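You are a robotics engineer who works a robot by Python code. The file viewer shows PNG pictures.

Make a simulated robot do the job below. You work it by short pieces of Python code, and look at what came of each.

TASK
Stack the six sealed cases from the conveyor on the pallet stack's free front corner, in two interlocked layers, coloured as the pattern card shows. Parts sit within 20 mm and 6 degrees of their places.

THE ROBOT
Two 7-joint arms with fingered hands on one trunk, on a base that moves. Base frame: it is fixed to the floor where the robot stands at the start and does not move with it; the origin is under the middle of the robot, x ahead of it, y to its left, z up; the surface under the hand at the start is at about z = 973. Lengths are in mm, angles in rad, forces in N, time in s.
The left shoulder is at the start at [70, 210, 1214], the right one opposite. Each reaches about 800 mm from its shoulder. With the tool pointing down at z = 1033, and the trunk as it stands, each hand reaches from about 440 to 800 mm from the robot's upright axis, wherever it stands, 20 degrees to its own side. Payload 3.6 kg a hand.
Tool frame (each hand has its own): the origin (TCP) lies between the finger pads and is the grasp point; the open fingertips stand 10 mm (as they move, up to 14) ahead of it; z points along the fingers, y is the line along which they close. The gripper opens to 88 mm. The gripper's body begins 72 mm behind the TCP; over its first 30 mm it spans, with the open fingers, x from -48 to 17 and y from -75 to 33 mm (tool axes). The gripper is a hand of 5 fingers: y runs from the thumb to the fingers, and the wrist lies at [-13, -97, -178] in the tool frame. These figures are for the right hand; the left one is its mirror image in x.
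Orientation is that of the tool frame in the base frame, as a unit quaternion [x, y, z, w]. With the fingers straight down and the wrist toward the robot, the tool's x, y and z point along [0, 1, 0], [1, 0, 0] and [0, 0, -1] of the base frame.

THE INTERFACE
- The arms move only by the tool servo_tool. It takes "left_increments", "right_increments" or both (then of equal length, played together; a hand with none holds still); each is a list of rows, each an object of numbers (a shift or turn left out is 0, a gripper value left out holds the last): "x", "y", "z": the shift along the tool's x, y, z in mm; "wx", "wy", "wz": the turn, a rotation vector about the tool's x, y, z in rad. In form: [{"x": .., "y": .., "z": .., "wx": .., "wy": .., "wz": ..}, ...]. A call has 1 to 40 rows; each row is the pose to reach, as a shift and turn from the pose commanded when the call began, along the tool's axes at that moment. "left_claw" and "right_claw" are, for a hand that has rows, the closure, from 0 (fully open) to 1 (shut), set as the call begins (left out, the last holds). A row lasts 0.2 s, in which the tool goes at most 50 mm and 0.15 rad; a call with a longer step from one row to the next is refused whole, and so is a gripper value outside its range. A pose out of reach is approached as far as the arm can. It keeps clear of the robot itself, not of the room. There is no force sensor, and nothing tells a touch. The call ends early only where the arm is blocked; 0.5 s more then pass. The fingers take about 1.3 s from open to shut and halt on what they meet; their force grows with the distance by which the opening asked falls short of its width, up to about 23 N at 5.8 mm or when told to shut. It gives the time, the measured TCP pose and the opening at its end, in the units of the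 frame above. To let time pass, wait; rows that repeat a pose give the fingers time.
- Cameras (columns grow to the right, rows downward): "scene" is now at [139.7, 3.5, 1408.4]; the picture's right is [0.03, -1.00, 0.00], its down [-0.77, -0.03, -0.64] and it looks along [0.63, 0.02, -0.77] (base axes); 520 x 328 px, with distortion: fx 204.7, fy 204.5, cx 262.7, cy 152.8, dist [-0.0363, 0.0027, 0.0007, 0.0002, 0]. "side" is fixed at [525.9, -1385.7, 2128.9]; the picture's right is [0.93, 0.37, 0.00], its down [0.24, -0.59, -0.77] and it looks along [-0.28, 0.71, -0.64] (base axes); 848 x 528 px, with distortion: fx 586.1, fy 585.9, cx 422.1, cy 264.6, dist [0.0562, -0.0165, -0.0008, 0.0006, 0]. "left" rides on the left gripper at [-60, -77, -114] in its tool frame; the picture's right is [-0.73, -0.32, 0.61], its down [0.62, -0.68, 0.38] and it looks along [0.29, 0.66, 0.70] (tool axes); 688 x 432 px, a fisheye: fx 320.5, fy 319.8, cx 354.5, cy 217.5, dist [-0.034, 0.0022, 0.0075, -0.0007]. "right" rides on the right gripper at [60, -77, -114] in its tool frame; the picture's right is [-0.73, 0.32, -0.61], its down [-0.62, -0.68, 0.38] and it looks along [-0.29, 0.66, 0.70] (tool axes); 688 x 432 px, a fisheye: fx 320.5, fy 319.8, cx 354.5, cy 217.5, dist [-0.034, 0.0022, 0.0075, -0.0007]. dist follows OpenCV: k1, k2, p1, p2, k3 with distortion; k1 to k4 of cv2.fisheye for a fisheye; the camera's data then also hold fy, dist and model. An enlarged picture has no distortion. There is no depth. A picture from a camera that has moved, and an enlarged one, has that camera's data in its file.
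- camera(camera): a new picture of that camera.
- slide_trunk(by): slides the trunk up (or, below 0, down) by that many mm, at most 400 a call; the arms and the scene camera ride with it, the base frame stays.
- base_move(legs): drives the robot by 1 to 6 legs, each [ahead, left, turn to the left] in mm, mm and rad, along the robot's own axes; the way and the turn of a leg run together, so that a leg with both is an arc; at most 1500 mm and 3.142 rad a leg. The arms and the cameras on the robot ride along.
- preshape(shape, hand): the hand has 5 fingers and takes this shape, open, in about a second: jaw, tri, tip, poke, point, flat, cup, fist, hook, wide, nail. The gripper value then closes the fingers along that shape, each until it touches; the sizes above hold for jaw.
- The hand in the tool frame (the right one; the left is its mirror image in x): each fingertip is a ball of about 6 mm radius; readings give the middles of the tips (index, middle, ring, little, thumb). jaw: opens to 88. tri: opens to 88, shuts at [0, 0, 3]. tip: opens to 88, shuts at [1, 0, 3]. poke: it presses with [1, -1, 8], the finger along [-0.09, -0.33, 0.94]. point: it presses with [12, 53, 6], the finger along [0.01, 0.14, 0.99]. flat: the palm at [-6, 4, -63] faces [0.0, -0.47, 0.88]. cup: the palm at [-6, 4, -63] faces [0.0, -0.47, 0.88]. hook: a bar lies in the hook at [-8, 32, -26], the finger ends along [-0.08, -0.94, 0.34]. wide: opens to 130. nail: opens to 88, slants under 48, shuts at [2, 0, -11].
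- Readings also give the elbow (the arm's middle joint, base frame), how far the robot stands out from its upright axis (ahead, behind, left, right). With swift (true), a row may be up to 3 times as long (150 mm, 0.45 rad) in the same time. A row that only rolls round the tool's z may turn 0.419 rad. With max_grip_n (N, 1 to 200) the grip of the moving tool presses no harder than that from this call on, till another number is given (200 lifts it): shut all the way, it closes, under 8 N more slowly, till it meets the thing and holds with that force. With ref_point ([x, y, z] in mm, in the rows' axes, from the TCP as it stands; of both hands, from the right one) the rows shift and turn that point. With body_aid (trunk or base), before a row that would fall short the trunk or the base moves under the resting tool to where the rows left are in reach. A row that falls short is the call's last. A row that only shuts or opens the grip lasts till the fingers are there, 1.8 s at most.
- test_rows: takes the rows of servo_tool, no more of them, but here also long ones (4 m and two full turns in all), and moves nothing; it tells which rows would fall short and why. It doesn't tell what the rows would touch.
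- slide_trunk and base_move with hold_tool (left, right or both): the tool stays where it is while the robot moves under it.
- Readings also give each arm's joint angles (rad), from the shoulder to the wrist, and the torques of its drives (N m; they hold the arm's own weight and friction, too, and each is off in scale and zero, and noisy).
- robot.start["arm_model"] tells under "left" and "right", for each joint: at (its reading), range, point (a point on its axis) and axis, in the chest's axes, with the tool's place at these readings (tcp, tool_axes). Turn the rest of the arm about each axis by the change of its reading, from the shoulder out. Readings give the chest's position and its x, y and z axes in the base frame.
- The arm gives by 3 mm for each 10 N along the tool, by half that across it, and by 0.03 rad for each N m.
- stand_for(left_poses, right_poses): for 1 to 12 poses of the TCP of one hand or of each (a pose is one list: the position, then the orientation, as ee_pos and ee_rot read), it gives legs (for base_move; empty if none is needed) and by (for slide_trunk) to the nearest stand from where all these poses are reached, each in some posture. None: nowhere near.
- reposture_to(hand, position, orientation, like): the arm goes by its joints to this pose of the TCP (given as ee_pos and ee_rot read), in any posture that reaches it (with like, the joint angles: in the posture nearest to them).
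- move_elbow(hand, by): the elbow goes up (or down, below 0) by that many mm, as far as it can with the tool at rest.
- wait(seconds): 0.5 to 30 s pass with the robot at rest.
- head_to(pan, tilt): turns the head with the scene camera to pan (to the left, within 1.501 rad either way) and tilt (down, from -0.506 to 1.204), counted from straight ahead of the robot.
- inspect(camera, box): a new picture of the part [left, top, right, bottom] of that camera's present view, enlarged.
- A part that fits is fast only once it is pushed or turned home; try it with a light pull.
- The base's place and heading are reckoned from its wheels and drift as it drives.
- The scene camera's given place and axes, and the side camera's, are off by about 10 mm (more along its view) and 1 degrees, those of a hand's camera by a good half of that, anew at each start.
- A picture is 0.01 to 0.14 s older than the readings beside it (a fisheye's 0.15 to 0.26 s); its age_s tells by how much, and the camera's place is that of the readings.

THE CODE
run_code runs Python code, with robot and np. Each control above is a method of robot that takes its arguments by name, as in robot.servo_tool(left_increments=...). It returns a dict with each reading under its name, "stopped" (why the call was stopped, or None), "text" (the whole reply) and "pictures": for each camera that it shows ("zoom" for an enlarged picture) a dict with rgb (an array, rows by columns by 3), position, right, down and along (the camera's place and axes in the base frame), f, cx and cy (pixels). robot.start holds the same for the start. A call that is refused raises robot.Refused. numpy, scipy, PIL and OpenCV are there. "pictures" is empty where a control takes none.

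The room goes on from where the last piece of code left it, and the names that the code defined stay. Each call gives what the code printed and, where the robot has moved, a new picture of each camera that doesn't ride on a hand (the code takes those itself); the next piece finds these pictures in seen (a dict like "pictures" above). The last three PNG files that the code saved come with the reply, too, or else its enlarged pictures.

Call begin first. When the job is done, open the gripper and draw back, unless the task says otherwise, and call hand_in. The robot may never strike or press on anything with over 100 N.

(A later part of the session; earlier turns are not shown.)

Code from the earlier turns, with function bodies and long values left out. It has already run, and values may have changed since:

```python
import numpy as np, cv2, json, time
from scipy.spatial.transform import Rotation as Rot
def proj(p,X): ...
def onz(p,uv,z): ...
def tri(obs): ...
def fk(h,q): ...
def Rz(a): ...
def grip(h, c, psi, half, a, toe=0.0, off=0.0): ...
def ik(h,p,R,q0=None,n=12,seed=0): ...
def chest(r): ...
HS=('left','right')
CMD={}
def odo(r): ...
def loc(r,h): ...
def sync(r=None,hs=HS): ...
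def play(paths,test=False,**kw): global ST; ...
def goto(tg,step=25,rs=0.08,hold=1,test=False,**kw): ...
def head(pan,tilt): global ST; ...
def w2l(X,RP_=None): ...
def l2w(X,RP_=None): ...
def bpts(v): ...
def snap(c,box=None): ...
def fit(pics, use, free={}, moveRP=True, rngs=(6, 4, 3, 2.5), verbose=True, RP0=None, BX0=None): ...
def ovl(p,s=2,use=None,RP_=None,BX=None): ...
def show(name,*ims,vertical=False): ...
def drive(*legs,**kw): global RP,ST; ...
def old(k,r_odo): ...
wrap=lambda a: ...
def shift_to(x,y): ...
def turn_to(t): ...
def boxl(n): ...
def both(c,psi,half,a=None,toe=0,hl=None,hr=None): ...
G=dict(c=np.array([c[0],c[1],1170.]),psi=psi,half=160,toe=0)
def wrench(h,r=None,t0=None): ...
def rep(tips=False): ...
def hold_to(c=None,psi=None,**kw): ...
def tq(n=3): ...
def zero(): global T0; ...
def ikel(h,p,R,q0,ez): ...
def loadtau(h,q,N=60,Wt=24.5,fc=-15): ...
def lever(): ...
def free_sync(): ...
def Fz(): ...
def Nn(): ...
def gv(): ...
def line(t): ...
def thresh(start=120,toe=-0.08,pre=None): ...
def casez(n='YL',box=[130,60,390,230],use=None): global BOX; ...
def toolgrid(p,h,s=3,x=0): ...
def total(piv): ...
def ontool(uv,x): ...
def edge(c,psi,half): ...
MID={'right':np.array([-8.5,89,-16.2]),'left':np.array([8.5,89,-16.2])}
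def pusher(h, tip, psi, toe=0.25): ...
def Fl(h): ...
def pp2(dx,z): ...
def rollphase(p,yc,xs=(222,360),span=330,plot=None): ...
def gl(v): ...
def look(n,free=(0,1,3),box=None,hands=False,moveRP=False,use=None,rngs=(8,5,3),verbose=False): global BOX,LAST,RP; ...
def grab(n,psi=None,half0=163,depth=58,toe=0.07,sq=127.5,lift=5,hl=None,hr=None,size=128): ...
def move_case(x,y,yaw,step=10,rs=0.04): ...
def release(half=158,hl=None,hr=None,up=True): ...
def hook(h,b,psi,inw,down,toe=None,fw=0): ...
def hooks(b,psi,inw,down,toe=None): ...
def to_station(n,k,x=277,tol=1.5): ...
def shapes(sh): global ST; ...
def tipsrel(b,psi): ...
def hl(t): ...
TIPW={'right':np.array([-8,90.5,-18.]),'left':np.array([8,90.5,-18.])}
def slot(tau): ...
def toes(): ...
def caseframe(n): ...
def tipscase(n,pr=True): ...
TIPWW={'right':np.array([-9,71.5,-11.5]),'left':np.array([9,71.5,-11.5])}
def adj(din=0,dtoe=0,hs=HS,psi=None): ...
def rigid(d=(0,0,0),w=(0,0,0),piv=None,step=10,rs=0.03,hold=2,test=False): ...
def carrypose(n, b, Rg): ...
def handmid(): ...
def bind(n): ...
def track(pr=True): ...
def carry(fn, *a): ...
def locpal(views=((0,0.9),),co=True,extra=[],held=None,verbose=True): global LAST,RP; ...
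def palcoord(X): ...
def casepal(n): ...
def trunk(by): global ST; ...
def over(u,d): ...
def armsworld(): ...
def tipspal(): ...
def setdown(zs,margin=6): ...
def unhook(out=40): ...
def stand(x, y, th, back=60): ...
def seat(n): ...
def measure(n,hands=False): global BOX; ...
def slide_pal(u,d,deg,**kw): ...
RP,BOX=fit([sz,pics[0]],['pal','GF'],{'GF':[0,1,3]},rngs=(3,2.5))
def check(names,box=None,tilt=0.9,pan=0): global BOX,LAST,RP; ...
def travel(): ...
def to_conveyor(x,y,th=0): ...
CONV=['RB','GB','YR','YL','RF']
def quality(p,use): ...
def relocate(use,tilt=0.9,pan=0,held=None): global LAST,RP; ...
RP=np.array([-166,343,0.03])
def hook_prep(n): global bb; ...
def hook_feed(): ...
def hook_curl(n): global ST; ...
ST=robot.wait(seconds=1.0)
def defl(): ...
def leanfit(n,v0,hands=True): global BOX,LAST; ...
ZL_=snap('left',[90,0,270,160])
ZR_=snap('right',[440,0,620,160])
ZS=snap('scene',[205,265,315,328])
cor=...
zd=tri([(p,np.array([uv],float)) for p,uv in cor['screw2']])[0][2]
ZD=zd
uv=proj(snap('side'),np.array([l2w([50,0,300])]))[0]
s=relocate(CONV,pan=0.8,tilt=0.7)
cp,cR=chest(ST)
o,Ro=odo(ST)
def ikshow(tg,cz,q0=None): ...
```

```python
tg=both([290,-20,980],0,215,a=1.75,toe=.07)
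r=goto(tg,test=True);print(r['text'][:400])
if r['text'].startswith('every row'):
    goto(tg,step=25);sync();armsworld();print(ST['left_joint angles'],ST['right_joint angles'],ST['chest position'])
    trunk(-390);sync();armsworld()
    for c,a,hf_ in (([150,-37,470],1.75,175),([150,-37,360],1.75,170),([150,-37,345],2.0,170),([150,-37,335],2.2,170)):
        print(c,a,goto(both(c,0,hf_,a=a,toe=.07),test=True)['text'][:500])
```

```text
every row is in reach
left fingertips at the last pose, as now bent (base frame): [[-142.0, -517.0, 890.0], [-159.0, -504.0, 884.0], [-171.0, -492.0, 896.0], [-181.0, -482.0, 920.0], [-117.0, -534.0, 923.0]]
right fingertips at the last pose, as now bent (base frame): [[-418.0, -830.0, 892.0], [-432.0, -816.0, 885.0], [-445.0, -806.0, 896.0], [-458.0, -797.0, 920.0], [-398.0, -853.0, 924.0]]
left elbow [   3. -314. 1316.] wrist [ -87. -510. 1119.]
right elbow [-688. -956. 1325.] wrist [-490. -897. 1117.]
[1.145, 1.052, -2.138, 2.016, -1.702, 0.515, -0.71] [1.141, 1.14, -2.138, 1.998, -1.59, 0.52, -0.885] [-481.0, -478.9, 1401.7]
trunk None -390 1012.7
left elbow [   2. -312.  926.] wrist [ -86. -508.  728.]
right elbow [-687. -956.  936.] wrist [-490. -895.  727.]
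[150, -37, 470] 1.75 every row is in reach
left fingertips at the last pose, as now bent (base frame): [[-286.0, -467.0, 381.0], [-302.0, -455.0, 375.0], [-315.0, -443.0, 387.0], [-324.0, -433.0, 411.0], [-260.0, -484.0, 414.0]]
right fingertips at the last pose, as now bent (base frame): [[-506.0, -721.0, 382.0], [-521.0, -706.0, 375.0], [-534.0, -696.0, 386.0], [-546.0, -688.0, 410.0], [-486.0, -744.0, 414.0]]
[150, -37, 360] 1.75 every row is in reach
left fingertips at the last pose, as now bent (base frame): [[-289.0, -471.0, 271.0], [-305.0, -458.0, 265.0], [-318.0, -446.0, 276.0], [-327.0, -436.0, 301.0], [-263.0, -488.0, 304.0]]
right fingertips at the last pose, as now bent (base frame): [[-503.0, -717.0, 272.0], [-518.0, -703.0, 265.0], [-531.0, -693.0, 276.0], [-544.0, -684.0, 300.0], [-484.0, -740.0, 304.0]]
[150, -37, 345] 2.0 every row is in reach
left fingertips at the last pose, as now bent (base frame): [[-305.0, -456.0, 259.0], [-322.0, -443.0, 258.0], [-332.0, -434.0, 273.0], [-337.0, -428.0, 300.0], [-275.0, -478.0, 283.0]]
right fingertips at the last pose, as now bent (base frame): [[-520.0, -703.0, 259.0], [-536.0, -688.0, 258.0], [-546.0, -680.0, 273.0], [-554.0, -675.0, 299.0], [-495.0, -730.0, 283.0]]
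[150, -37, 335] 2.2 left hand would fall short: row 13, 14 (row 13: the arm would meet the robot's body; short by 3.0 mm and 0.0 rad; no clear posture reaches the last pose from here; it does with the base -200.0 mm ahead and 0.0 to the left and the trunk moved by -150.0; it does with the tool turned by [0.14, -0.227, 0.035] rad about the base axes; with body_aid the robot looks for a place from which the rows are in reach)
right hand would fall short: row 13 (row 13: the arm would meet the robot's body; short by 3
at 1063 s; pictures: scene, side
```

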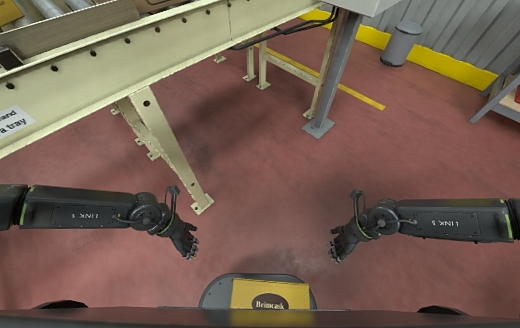

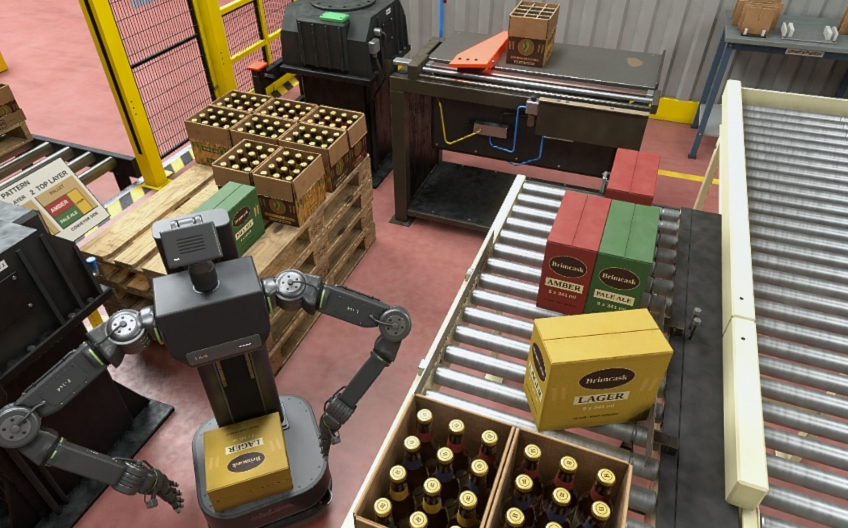

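```python
def setloc(n,x,y,z,psi,roll):
    BOX[n]=np.r_[l2w([x,y,z]),RP[2]+psi+np.pi/2,roll,0.]
def getloc(n):
    v=BOX[n];return np.r_[w2l(v[:3]),wrap(v[3]-RP[2]-np.pi/2),v[4:]].round(3)
def sidez(c=(100,0,330),w=110):
    uv=proj(snap('side'),np.array([l2w(c)]))[0];x0=int(np.clip(uv[0]-w,0,848-2*w));y0=int(np.clip(uv[1]-0.62*w,0,528-1.245*w))
    return snap('side',[x0,y0,x0+2*w,int(y0+1.245*w)])
def dfit(n,free=(0,1,2,3,4),rngs=(8,6,4,3),side=False,verbose=True):
    global BOX,LAST
    pics=[snap('scene'),snap('left'),snap('right')];sd=sidez()
    _,BOX=fit(pics+([sd] if side else []),[n],{n:free},moveRP=False,verbose=verbose,rngs=rngs);LAST=pics+[sd];print(n,'local',getloc(n))
    show('a.png',ovl(pics[1],1,use=[n]),ovl(pics[2],1,use=[n]));show('b.png',ovl(pics[0],1.6,use=[n]) if False else ovl(pics[0],1,use=[n]),ovl(sd,1,use=[n]))
goto(both([190,-37,520],0,190,a=1.75,toe=.07));sync()
setloc('YL',75,-37,317,-0.05,np.pi/2)
dfit('YL')
```

```text
fit n=190 med=0.22 inl=0.89 RP [-479.145 -475.695   -0.802] {'YL': [-460.41, -554.412, 310.159, 0.713, 1.575, 0.0]}
YL local [ 69.598 -41.272 310.159  -0.056   1.575   0.   ]
at 1066 s; pictures: scene, side, a.png, b.png
```

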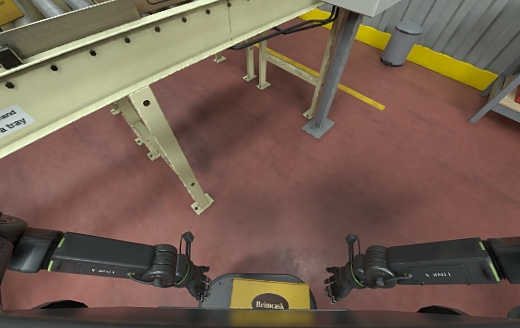

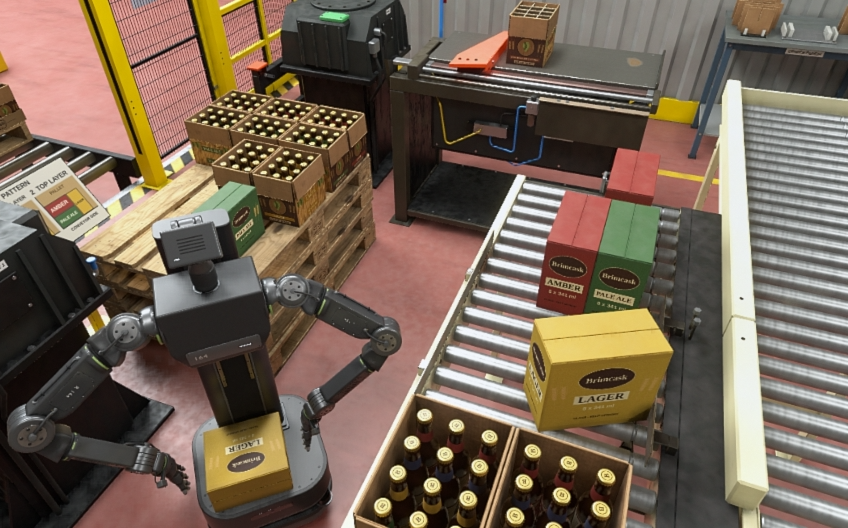

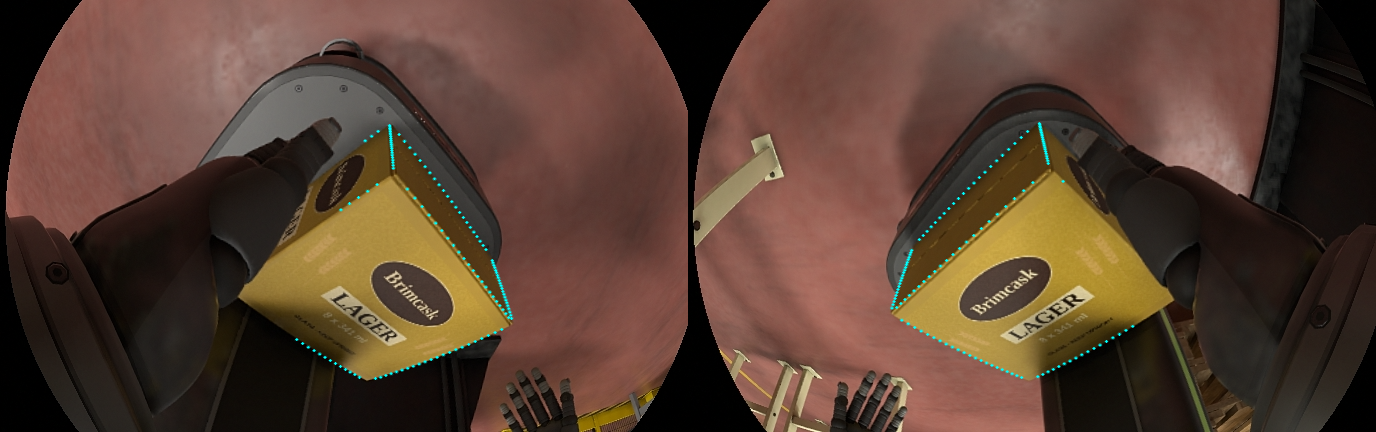

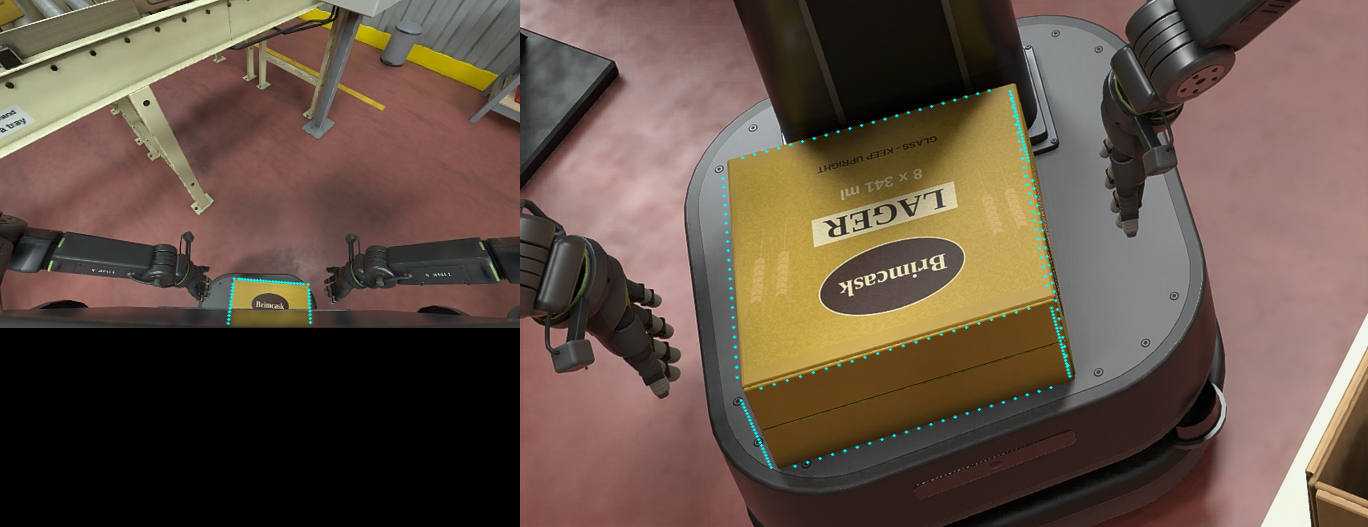

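```python
ZD=246.2
def tipg(c,psi,half,a,toe=0.1):
    out={}
    for h in HS:
        sg=1 if h=='left' else -1;_,R=grip(h,[0,0,0],psi,100,a,toe,0)
        out[h]=(np.array(c,float)+Rz(psi)@[0,sg*half,0]-R@MID[h],R)
    return out
def defl(pr=True):
    out={}
    for h in HS:
        p,R=loc(ST,h);pc,Rc=CMD[h];out[h]=p-pc
        if pr: print('     ',h,'defl',(p-pc).round(1),'|%.1f|'%np.linalg.norm(p-pc),'rot %.3f'%Rot.from_matrix(R@Rc.T).magnitude(),'F',wrench(h)[:3].round(0))
def tipsloc():
    for h in HS:
        p,R=loc(ST,h);print(h,(np.array(ST[h+'_fingertips'])@R.T+p).round().tolist())
v=getloc('YL');psi=v[3];G.update(psi=psi,n='YL')
cg=np.r_[(v[:3]+Rz(psi)@[62,0,0])[:2],ZD+45];print(cg)
goto(tipg(cg+[0,0,130],psi,165,2.0));assert not ST['stopped']
tg=tipg(cg,psi,152,2.0);r=goto(tg,test=True);print(r['text'][:100])
goto(tg,step=15,hold=2);zero();tipsloc()
goto(tipg(cg,psi,122,2.0),step=6,hold=2);line('sq');defl();tipsloc()
dfit('YL',free=(0,1,3))
```

```text
[131.501 -44.742 291.2  ]
every row is in reach
left fingertips at the last pose, as now bent (base frame): [[-285.0, -500.0, 
left [[164.0, 108.0, 292.0], [143.0, 107.0, 292.0], [128.0, 109.0, 307.0], [121.0, 111.0, 333.0], [201.0, 110.0, 316.0]]
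right [[143.0, -199.0, 294.0], [122.0, -197.0, 291.0], [109.0, -197.0, 306.0], [100.0, -199.0, 333.0], [180.0, -206.0, 316.0]]
   sq N [9.2, 12.6] Fz [-2.4, 3.6] give [ 1.3  6.4 -2. ] t 1073.6
      left defl [ 2.6  5.7 -1.9] |6.6| rot 0.022 F [ 1. -9. -2.]
      right defl [-0.1 -7.  -2.2] |7.4| rot 0.030 F [ 1. 13.  4.]
left [[161.0, 86.0, 291.0], [140.0, 87.0, 290.0], [127.0, 89.0, 305.0], [119.0, 88.0, 332.0], [200.0, 87.0, 316.0]]
right [[145.0, -180.0, 291.0], [124.0, -179.0, 291.0], [110.0, -178.0, 305.0], [102.0, -179.0, 333.0], [182.0, -184.0, 316.0]]
fit n=136 med=0.55 inl=0.86 RP [-479.145 -475.695   -0.802] {'YL': [-459.826, -554.742, 310.159, 0.709, 1.575, 0.0]}
YL local [ 70.242 -41.082 310.159  -0.06    1.575   0.   ]
at 1074 s; pictures: scene, side, a.png, b.png
```

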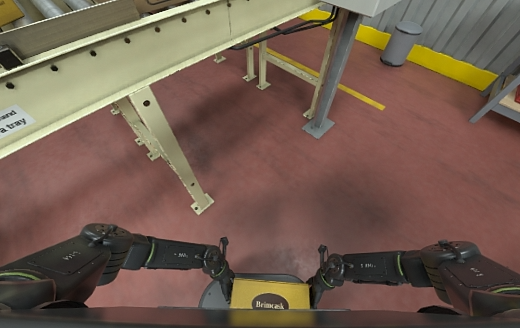

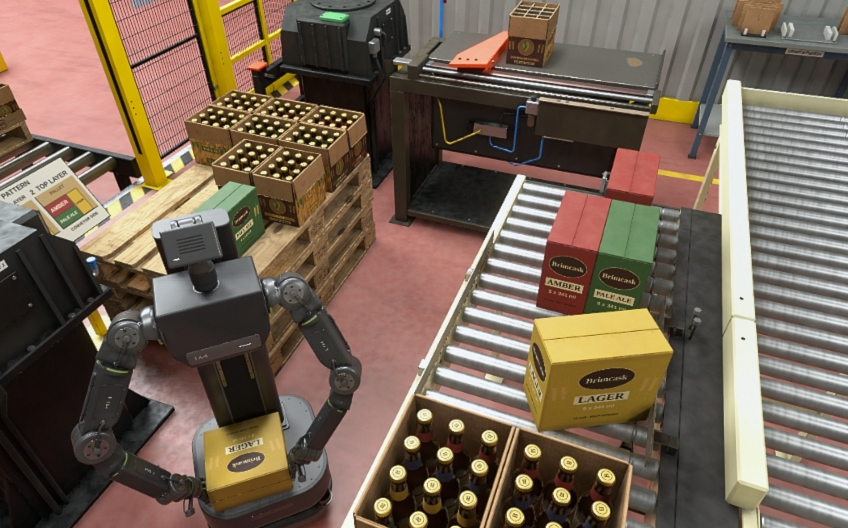

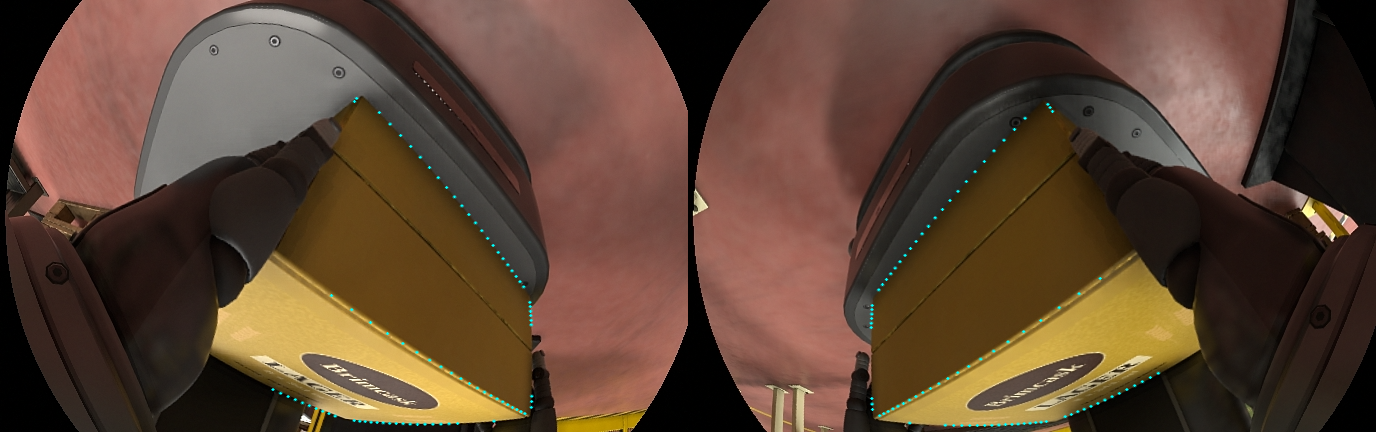

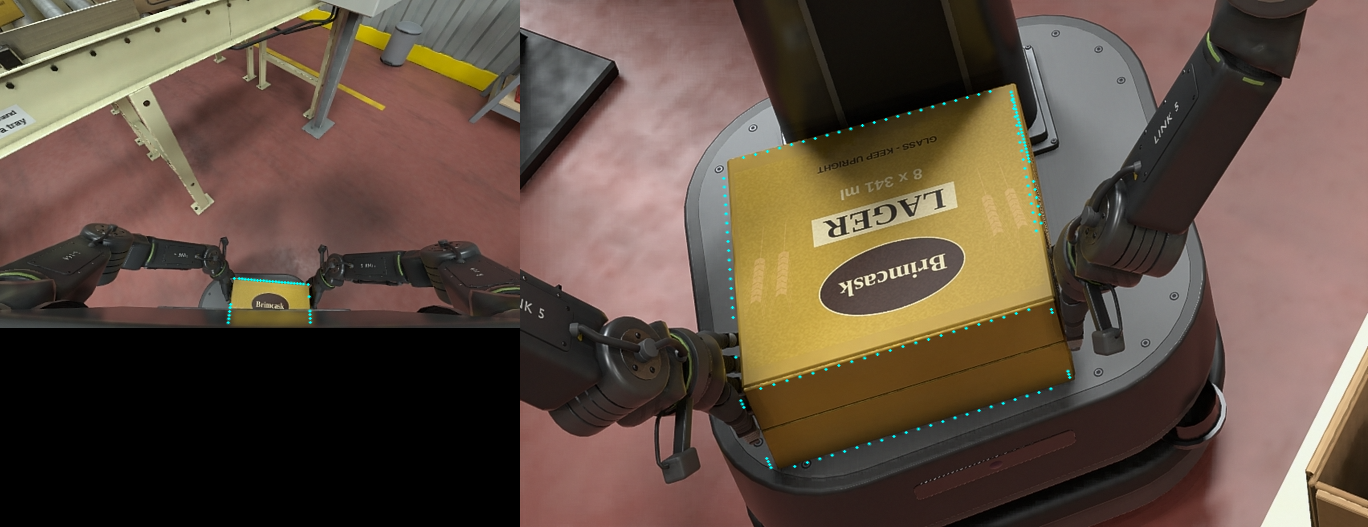

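```python
def sqz(half,c=None,a=None,psi=None,**kw):
    global cg
    if c is not None: cg=np.array(c,float)
    if a is not None: G['a']=a
    if psi is not None: G['psi']=psi
    G['ht']=half;kw.setdefault('step',5);kw.setdefault('hold',2);return goto(tipg(cg,G['psi'],half,G['a']),**kw)
G['a']=2.0
sqz(115);line('115');defl()
sqz(111);line('111');defl()
head(0.3,0.93);line('head');sqz(111);line('servo after head');defl()
drive([40,0,0]);line('drive');defl()
sqz(111);line('servo after drive');defl()
head(0,0.93)
```

```text
115 N [16.1, 20.6] Fz [2.8, -0.9] give [ 0.9  9.6 -3.4] t 1075.0
      left defl [ 2.8  8.1 -4.2] |9.5| rot 0.041 F [ -1. -16.   3.]
      right defl [ -1.2 -10.9  -2.7] |11.3| rot 0.049 F [ 2. 21. -1.]
   111 N [24.8, 27.0] Fz [4.8, 3.0] give [ 1.  14.5 -3.7] t 1076.2
      left defl [ 3.7 12.9 -3.4] |13.9| rot 0.055 F [  1. -25.   5.]
      right defl [ -2.  -15.8  -4.1] |16.4| rot 0.064 F [ 3. 27.  3.]
   head N [27.1, 29.5] Fz [4.8, 0.5] give [-0.3 16.4 -5.4] t 1077.4
   servo after head N [27.7, 29.4] Fz [1.4, -2.4] give [-0.1 16.6 -5.5] t 1078.6
      left defl [ 1.8 15.1 -5.4] |16.1| rot 0.063 F [  3. -28.   1.]
      right defl [ -2.2 -18.   -5.7] |19.0| rot 0.067 F [ 5. 29. -2.]
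drive None odo step [33.7 -6.8] 0.003 RP [-460.576 -504.632   -0.799]
   drive N [27.6, 28.8] Fz [0.6, -1.9] give [ 6.5 15.2 -4.9] t 1081.3
      left defl [ 9.3 20.2 -5.2] |22.9| rot 0.062 F [  2. -28.   1.]
      right defl [  4.3 -10.   -4.7] |11.9| rot 0.068 F [ 3. 29. -2.]
   servo after drive N [26.0, 28.5] Fz [3.6, 1.9] give [ 6.5 15.1 -5. ] t 1082.5
      left defl [ 9.3 20.1 -5.3] |22.8| rot 0.065 F [  1. -26.   4.]
      right defl [ 4.2 -9.8 -4.7] |11.7| rot 0.068 F [ 3. 28.  2.]
at 1084 s; pictures: scene, side
```

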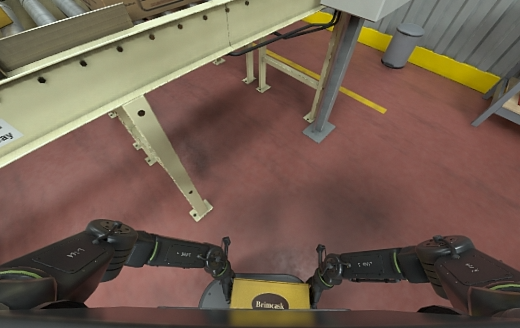

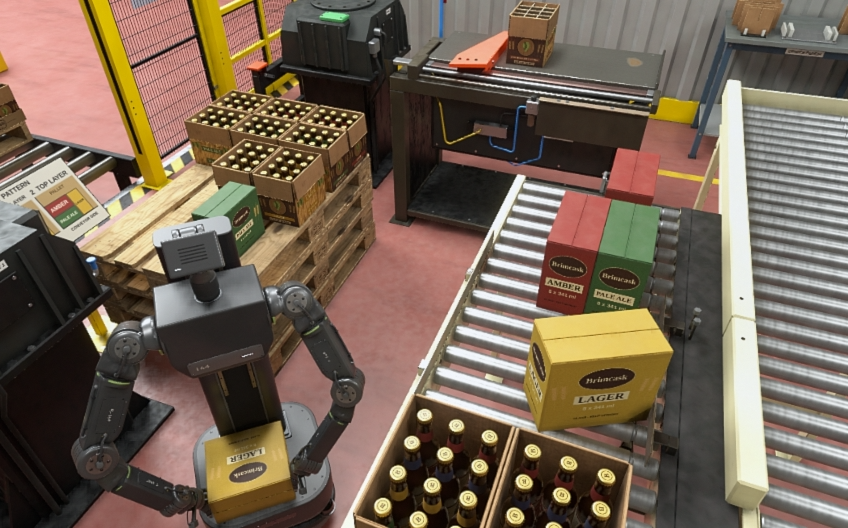

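```python
def probe(t):
    line(t);n0=np.mean(Nn());sqz(G['ht'],hold=3);line('   servo after '+t)
    lostit=np.mean(Nn())<0.5*n0
    if lostit: print('RELEASED after',t)
    return lostit
def dk(fn,*a):
    v=getloc('YL');fn(*a);setloc('YL',*v[:5])
setloc('YL',70.2,-41.1,310.2,-0.06,np.pi/2)
rel=False
robot.wait(seconds=30);ST=robot.wait(seconds=15);rel=probe('wait')
if not rel: dk(drive,[0,120,0]);dk(drive,[0,-120,0]);rel=probe('sideways')
if not rel: dk(drive,[0,0,2.45]);print(ST['text'][:300]);rel=probe('turn')
print(RP)
```

```text
wait N [25.5, 28.8] Fz [5.1, -1.5] give [ 6.8 14.6 -5.4] t 1128.7
      servo after wait N [26.6, 29.0] Fz [3.9, -1.7] give [ 7.2 16.  -5.8] t 1130.1
drive None odo step [  9.  118.6] 0.004 RP [-369.346 -428.323   -0.795]
drive None odo step [  -4.2 -116.6] -0.005 RP [-455.552 -506.956   -0.8  ]
   sideways N [26.8, 29.6] Fz [-0.3, 2.4] give [ 2.1 15.3 -4.5] t 1140.2
      servo after sideways N [26.3, 28.5] Fz [2.9, 2.8] give [ 2.  15.4 -4.6] t 1141.3
drive None odo step [ 2.1 -0.9] 2.552 RP [-454.721 -509.032    1.752]
t: 1165.9
left_ee_pos: [-533.9, -339.7, 351.0]
left_ee_rot: [0.714, -0.433, 0.469, -0.288]
left_grip_width: 80.8
left_shape: flat
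left_fingertips: [[-10.1, 81.0, -20.9], [8.8, 89.5, -15.7], [27.0, 81.3, -20.2], [45.9, 64.8, -31.7], [-33.7, 48.0, -40.2]]
left_joint angles: [0.543, 0.387, -1.988, 1.12
   turn N [26.1, 29.2] Fz [2.0, 4.3] give [ 2.5 15.8 -5.6] t 1165.9
      servo after turn N [11.0, 12.8] Fz [-3.3, 1.6] give [ 2.5 20.7 -6.3] t 1167.3
RELEASED after turn
[-454.721 -509.032    1.752]
at 1167 s; pictures: scene, side
```

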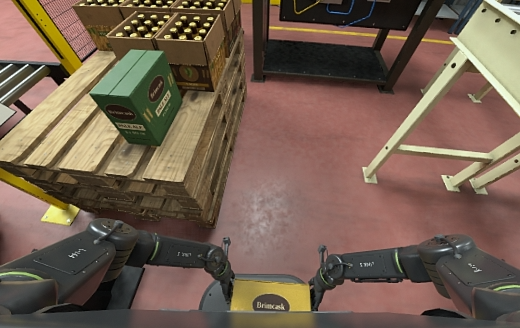

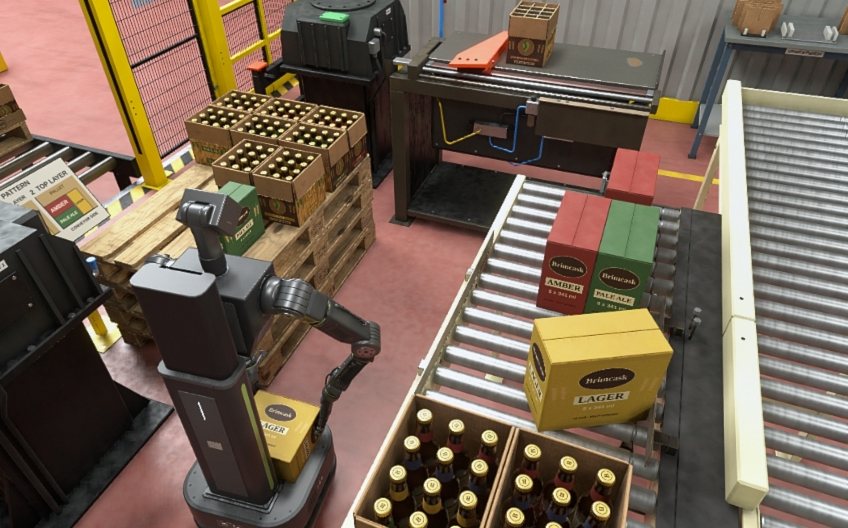

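```python
def regrip(half=111):
    sync();goto({h:(CMD[h][0]+Rz(G['psi'])@[0,22*(1 if h=='left' else -1),0],CMD[h][1]) for h in HS},step=8,hold=2);sync()
    sqz(150);zero();sqz(half);line('regrip')
def perhand():
    for h in HS: print('     ',h,(loc(ST,h)[0]-CMD[h][0]).round(1),end='')
    o,Ro=odo(ST);print('  chest',(Ro.T@(chest(ST)[0]-o)).round(1))
regrip();perhand()
t0=ST['t'];dk(drive,[0,0,-2.5]);line('turn');perhand()
dk(drive,[20,20,0]);line('drive');perhand()
dk(drive,[0,0,0.1]);line('small turn');perhand()
ST=robot.slide_trunk(by=-2.0);line('trunk');perhand()
ST=robot.slide_trunk(by=2.0);line('trunk');perhand()
rel=probe('all');perhand()
```

```text
regrip N [28.5, 16.0] Fz [-2.1, 1.8] give [ 0.6 12.1 -3.8] t 1174.9
      left [ 2.1 14.5 -4.7]      right [-0.5 -9.6 -3. ]  chest [   3.6    1.3 1012.5]
drive None odo step [3.8 0.8] -2.611 RP [-456.225 -505.395   -0.859]
   turn N [37.5, 18.4] Fz [4.5, 4.2] give [ 1.7 15.7 -4.6] t 1201.0
      left [ 2.2 16.  -5.4]      right [  1.3 -15.5  -3.9]  chest [   3.3   -3.4 1011.5]
drive None odo step [21.1 21. ] -0.002 RP [-426.51  -507.663   -0.861]
   drive N [6.0, 5.5] Fz [-0.5, 0.2] give [ 0.  18.5 -5.6] t 1203.3
      left [ 0.7 17.9 -6.9]      right [ -0.8 -19.1  -4.4]  chest [   1.9   -4.5 1012.9]
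drive None odo step [3.2 0. ] 0.101 RP [-424.4   -510.045   -0.76 ]
   small turn N [3.9, 3.3] Fz [0.3, 1.1] give [-2.6 16.5 -5.3] t 1205.3
      left [-2.4 16.5 -6.7]      right [ -2.8 -16.6  -4. ]  chest [  -1.7   -4.2 1012.9]
   trunk N [4.5, 4.5] Fz [-2.5, -1.0] give [-2.7 15.8 -6. ] t 1206.2
      left [-1.6 15.2 -6.8]      right [ -4.  -16.3  -5.2]  chest [  -1.7   -4.2 1012.9]
   trunk N [1.3, 2.1] Fz [2.8, -0.2] give [-3.1 17.  -4.9] t 1206.9
      left [-2.8 16.3 -6.1]      right [ -3.5 -17.7  -3.8]  chest [  -1.7   -4.3 1012.8]
   all N [1.3, 2.1] Fz [2.8, -0.2] give [-3.1 17.  -4.9] t 1206.9
      servo after all N [3.3, 3.7] Fz [-1.1, 3.4] give [-3.1 17.  -4.8] t 1207.8
      left [-2.9 16.2 -5.9]      right [ -3.5 -17.7  -3.7]  chest [  -1.7   -4.2 1012.9]
at 1208 s; pictures: scene, side
```

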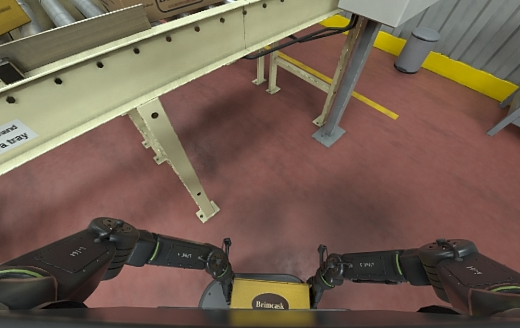

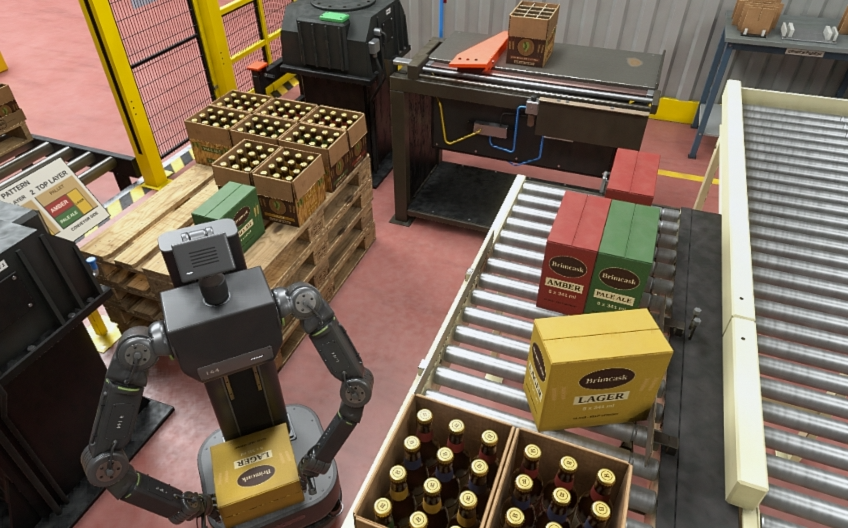

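```python
def cmdoff():
    # commanded minus measured fingertip positions (robot axes), as test_rows reports them; nothing moves
    r=robot.test_rows(left_increments=[{'x':0.0}],right_increments=[{'x':0.0}]);o,Ro=odo(ST);out={}
    for h in HS:
        k=[k for k in r if k.startswith(h) and 'fingertips' in k][0];t=np.array(r[k],float)
        p,R=loc(ST,h);tc=(t-o)@Ro;tm=np.array(ST[h+'_fingertips'])@R.T+p;mine=np.array(ST[h+'_fingertips'])@CMD[h][1].T+CMD[h][0]
        out[h]=((tc-tm).mean(0),(mine-tm).mean(0))
    return out
def pc(t): 
    o=cmdoff();print('   ',t,' | '.join('%s real %s mine %s'%(h[0],o[h][0].round(1),o[h][1].round(1)) for h in HS),'N',Nn(),'t',ST['t']);return o
r=robot.test_rows(left_increments=[{'x':0.0}],right_increments=[{'x':0.0}]);print(r.keys())
dfit('YL',free=(0,1,3));v=getloc('YL');G['psi']=v[3];cg=np.r_[(v[:3]+Rz(v[3])@[62,0,0])[:2],ZD+45]
regrip();pc('gripped')
for i in range(4):
    dk(drive,[0,0,0.4]);pc('turn 0.4')
dk(drive,[0,0,-1.6]);pc('turn -1.6');print(ST['text'][-700:])
```

```text
dict_keys(['stopped', 'text', 'every row is in reach', 'left fingertips at the last pose, as now bent (base frame)', 'right fingertips at the last pose, as now bent (base frame)', 'pictures'])
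fit n=110 med=0.49 inl=0.72 RP [-424.4   -510.045   -0.76 ] {'YL': [-403.735, -586.339, 310.2, 0.754, 1.571, 0.0]}
YL local [ 67.534 -41.071 310.2    -0.057   1.571   0.   ]
   regrip N [25.7, 21.9] Fz [-1.4, 1.6] give [-0.3 12.1 -2.9] t 1215.3
    gripped l real [ -3.  -16.3   0.6] mine [ -2.2 -15.3   1. ] | r real [ 0.3 15.4 -1.5] mine [ 0.4 14.5 -0.3] N [25.7, 21.9] t 1215.3
drive None odo step [-3.  -6.5] 0.421 RP [-431.043 -512.705   -0.339]
    turn 0.4 l real [ -2.8 -20.    1.4] mine [ -7.8 -25.1   2.3] | r real [ 2.5 20.   1.5] mine [-0.3 13.7  1.4] N [29.0, 28.1] t 1221.5
drive None odo step [2.  4.3] 0.409 RP [-427.747 -509.266    0.07 ]
    turn 0.4 l real [ -1.4 -20.5   2.1] mine [ -3.7 -21.9   2.9] | r real [ 0.6 20.7 -0.4] mine [ 0.8 17.8 -0. ] N [30.7, 28.4] t 1226.8
drive None odo step [-0.8  0.5] 0.406 RP [-428.611 -508.792    0.476]
    turn 0.4 l real [ -2.  -19.4   0.2] mine [ -4.7 -20.7   1. ] | r real [-0.4 18.8  1.7] mine [-0.6 16.3  2.3] N [31.2, 28.0] t 1233.0
drive None odo step [-1.7 -1.8] 0.407 RP [-429.308 -511.143    0.883]
    turn 0.4 l real [ -2.2 -20.3   0.1] mine [ -6.9 -22.7   1.2] | r real [-1.2 20.5  0.1] mine [-2.9 16.6  0.3] N [30.0, 29.8] t 1239.2
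drive None odo step [3.6 1. ] -1.635 RP [-427.823 -507.754   -0.752]
    turn -1.6 l real [ 0.8 -0.5 -0.6] mine [ -6.7 -19.5   0.9] | r real [ 0.6  0.1 -0. ] mine [-1.5 19.1  1.1] N [30.9, 27.9] t 1258.9
, -702.0, 352.5]
right_ee_rot: [0.732, -0.404, 0.016, -0.548]
right_grip_width: 80.7
right_shape: flat
right_fingertips: [[9.4, 80.7, -21.7], [-8.7, 88.8, -16.5], [-28.1, 82.1, -20.2], [-47.0, 63.8, -33.4], [35.3, 48.0, -39.8]]
right_joint angles: [0.478, 0.618, -1.929, 1.206, -1.19, 0.426, -1.306]
right_joint torques: [8.09, -12.8, 9.42, 11.58, 2.95, -1.99, -0.22]
right_elbow: [-509.1, -904.2, 769.9]
trunk travel left (down, up): [-548.0, 392.0]
robot x, y, heading: [-424.8, -501.1, -0.669]
stands out: [316.0, 267.0, 379.0, 440.0]
chest position: [-424.8, -505.1, 1012.9]
chest axes: [[0.7827, -0.6224, -0.0018], [0.6224, 0.7827, 0.0005], [0.0011, -0.0015, 1.0]]
head pan, tilt: [-0.002, 0.93]
at 1259 s; pictures: scene, side, a.png, b.png
```

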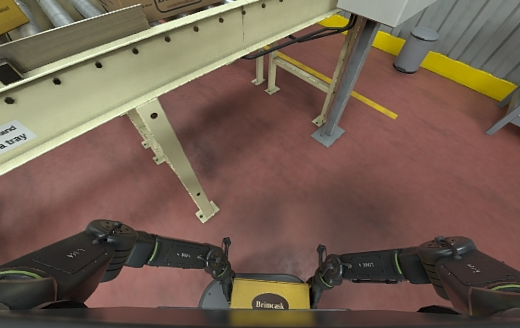

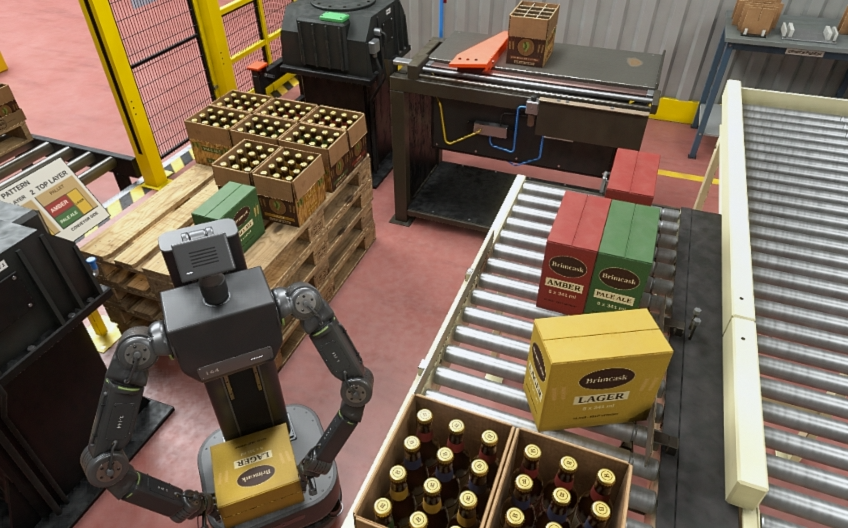

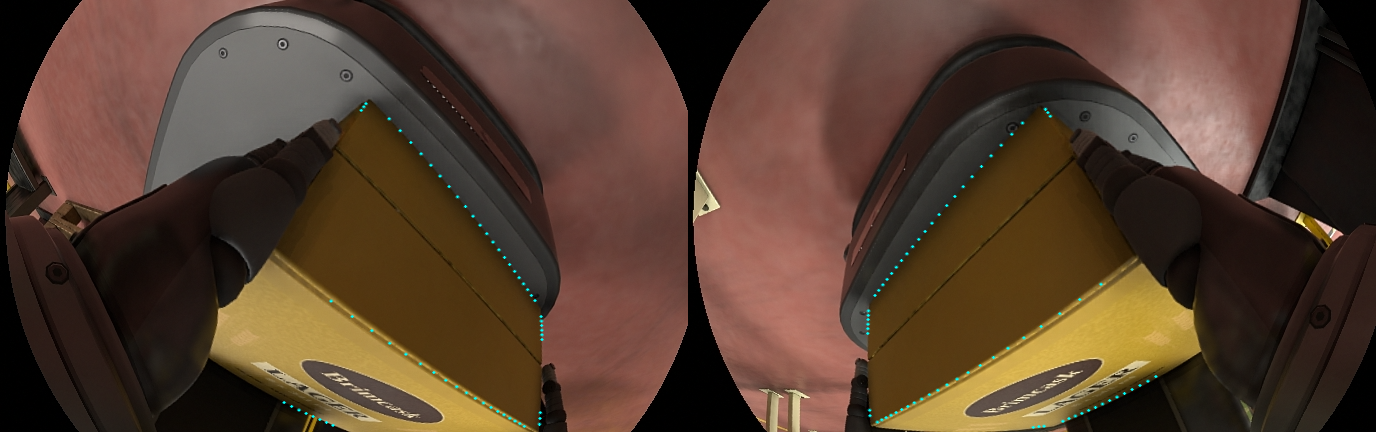

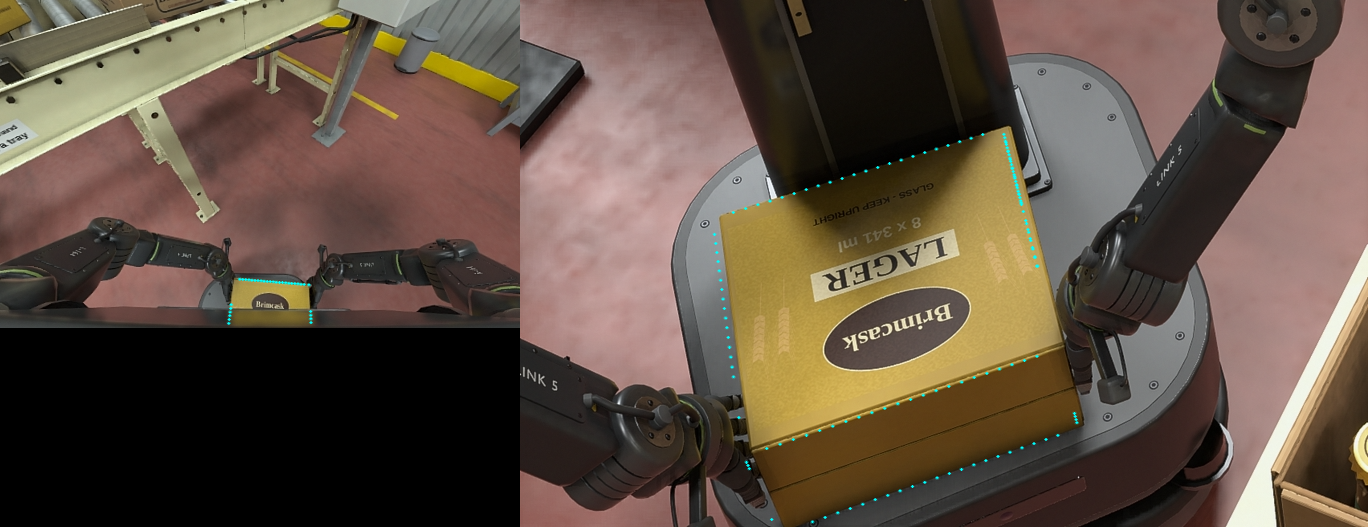

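```python
LASTOFF={'left':np.array([-2.2,-20.3,0.1]),'right':np.array([-1.2,20.5,0.1])}
def guard(t=''):
    # call after any base, trunk or head move while a case is held
    global LASTOFF
    o=cmdoff();reset=[h for h in HS if np.linalg.norm(o[h][0])<0.4*np.linalg.norm(LASTOFF[h])]
    if not reset:
        for h in HS: CMD[h]=(CMD[h][0]+o[h][0]-o[h][1],CMD[h][1])
        LASTOFF={h:o[h][0] for h in HS}
    else:
        print('   command was reset for',reset,'-> restoring')
        tg={h:(CMD[h][0]+(LASTOFF[h] if h in reset else o[h][0])-o[h][1],CMD[h][1]) for h in HS}
        for h in HS: CMD[h]=loc(ST,h) if h in reset else tg[h]
        play({h:[tg[h]]*4 for h in HS});o=cmdoff();LASTOFF={h:o[h][0] for h in HS}
    print('   ',t,'offs',[LASTOFF[h].round(0).tolist() for h in HS],'N',Nn(),'Fz',Fz(),'t',ST['t'])
    return not reset
def mark():
    global LASTOFF
    o=cmdoff();LASTOFF={h:o[h][0] for h in HS}
guard('restore');pc('after');tipsloc()
```

```text
command was reset for ['left', 'right'] -> restoring
    restore offs [[-1.0, -20.0, 2.0], [-1.0, 20.0, 1.0]] N [30.0, 26.7] Fz [1.3, -0.3] t 1260.3
    after l real [ -1.4 -20.5   2.3] mine [ -2.3 -20.1   2.5] | r real [-1.  20.4  0.5] mine [-1.7 20.6  0.4] N [30.0, 26.7] t 1260.3
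left [[163.0, 86.0, 288.0], [142.0, 87.0, 287.0], [129.0, 88.0, 304.0], [122.0, 89.0, 330.0], [201.0, 86.0, 314.0]]
right [[145.0, -178.0, 291.0], [125.0, -176.0, 290.0], [110.0, -175.0, 305.0], [102.0, -179.0, 333.0], [184.0, -183.0, 314.0]]
at 1260 s; pictures: scene, side
```

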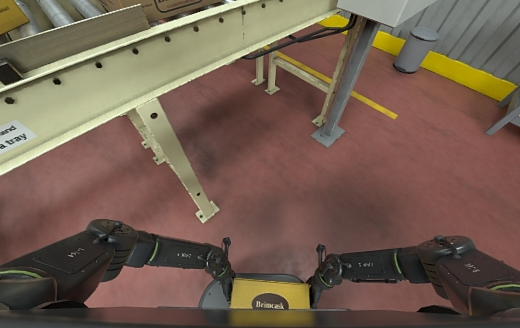

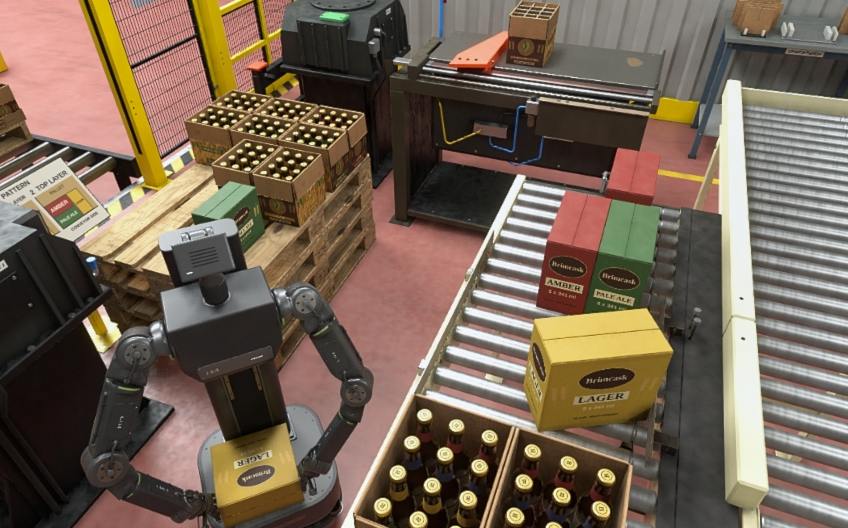

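```python
dk(drive,[-110,0,0]);guard('back')
def ride(d=(0,0,0),w=(0,0,0),piv=None,step=8,rs=0.04,hold=2):
    # both hands move as one body; piv: a point in the robot's frame
    return rigid(d,w,piv=cg if piv is None else piv,step=step,rs=rs,hold=hold)
dfit('YL',free=(0,1,3));v=getloc('YL')
ride([0,0,5]);line('lift');pc('lift')
ride([50,25,0],w=[0,0,0.03],piv=v[:3]);line('slide');pc('slide');tipsloc()
setloc('YL',v[0]+45,v[1]+22,310.2,v[3]+0.03,np.pi/2);dfit('YL',free=(0,1,3,4))
```

```text
drive None odo step [-109.2   -4.5] -0.004 RP [-510.604 -436.456   -0.756]
    back offs [[-2.0, -19.0, 1.0], [-1.0, 21.0, -0.0]] N [29.7, 27.4] Fz [-0.3, -1.7] t 1265.3
fit n=108 med=0.69 inl=0.65 RP [-510.604 -436.456   -0.756] {'YL': [-482.345, -511.141, 310.2, 0.753, 1.571, 0.0]}
YL local [ 71.792 -34.963 310.2    -0.062   1.571   0.   ]
   lift N [29.9, 27.6] Fz [13.7, 15.7] give [-0.7 14.7 -4.8] t 1266.5
    lift l real [ -2.3 -17.7   2.6] mine [ -1.9 -17.8   3. ] | r real [-0.4 17.4  2.3] mine [-0.2 17.5  2.2] N [29.9, 27.6] t 1266.5
   slide N [29.0, 35.2] Fz [12.5, 12.4] give [-1.8 16.8 -5.8] t 1268.9
    slide l real [  2.  -17.8   4.1] mine [  2.5 -17.8   3.9] | r real [-1.8 22.2  2.5] mine [-1.3 22.5  2. ] N [29.0, 35.2] t 1268.9
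left [[203.0, 116.0, 293.0], [181.0, 117.0, 291.0], [170.0, 116.0, 307.0], [162.0, 118.0, 334.0], [243.0, 118.0, 316.0]]
right [[200.0, -148.0, 294.0], [179.0, -147.0, 294.0], [165.0, -147.0, 309.0], [156.0, -150.0, 336.0], [238.0, -151.0, 318.0]]
fit n=121 med=0.47 inl=0.72 RP [-510.604 -436.456   -0.756] {'YL': [-434.406, -527.631, 310.2, 0.801, 1.576, 0.0]}
YL local [117.986 -14.078 310.2    -0.013   1.576   0.   ]
at 1269 s; pictures: scene, side, a.png, b.png
```

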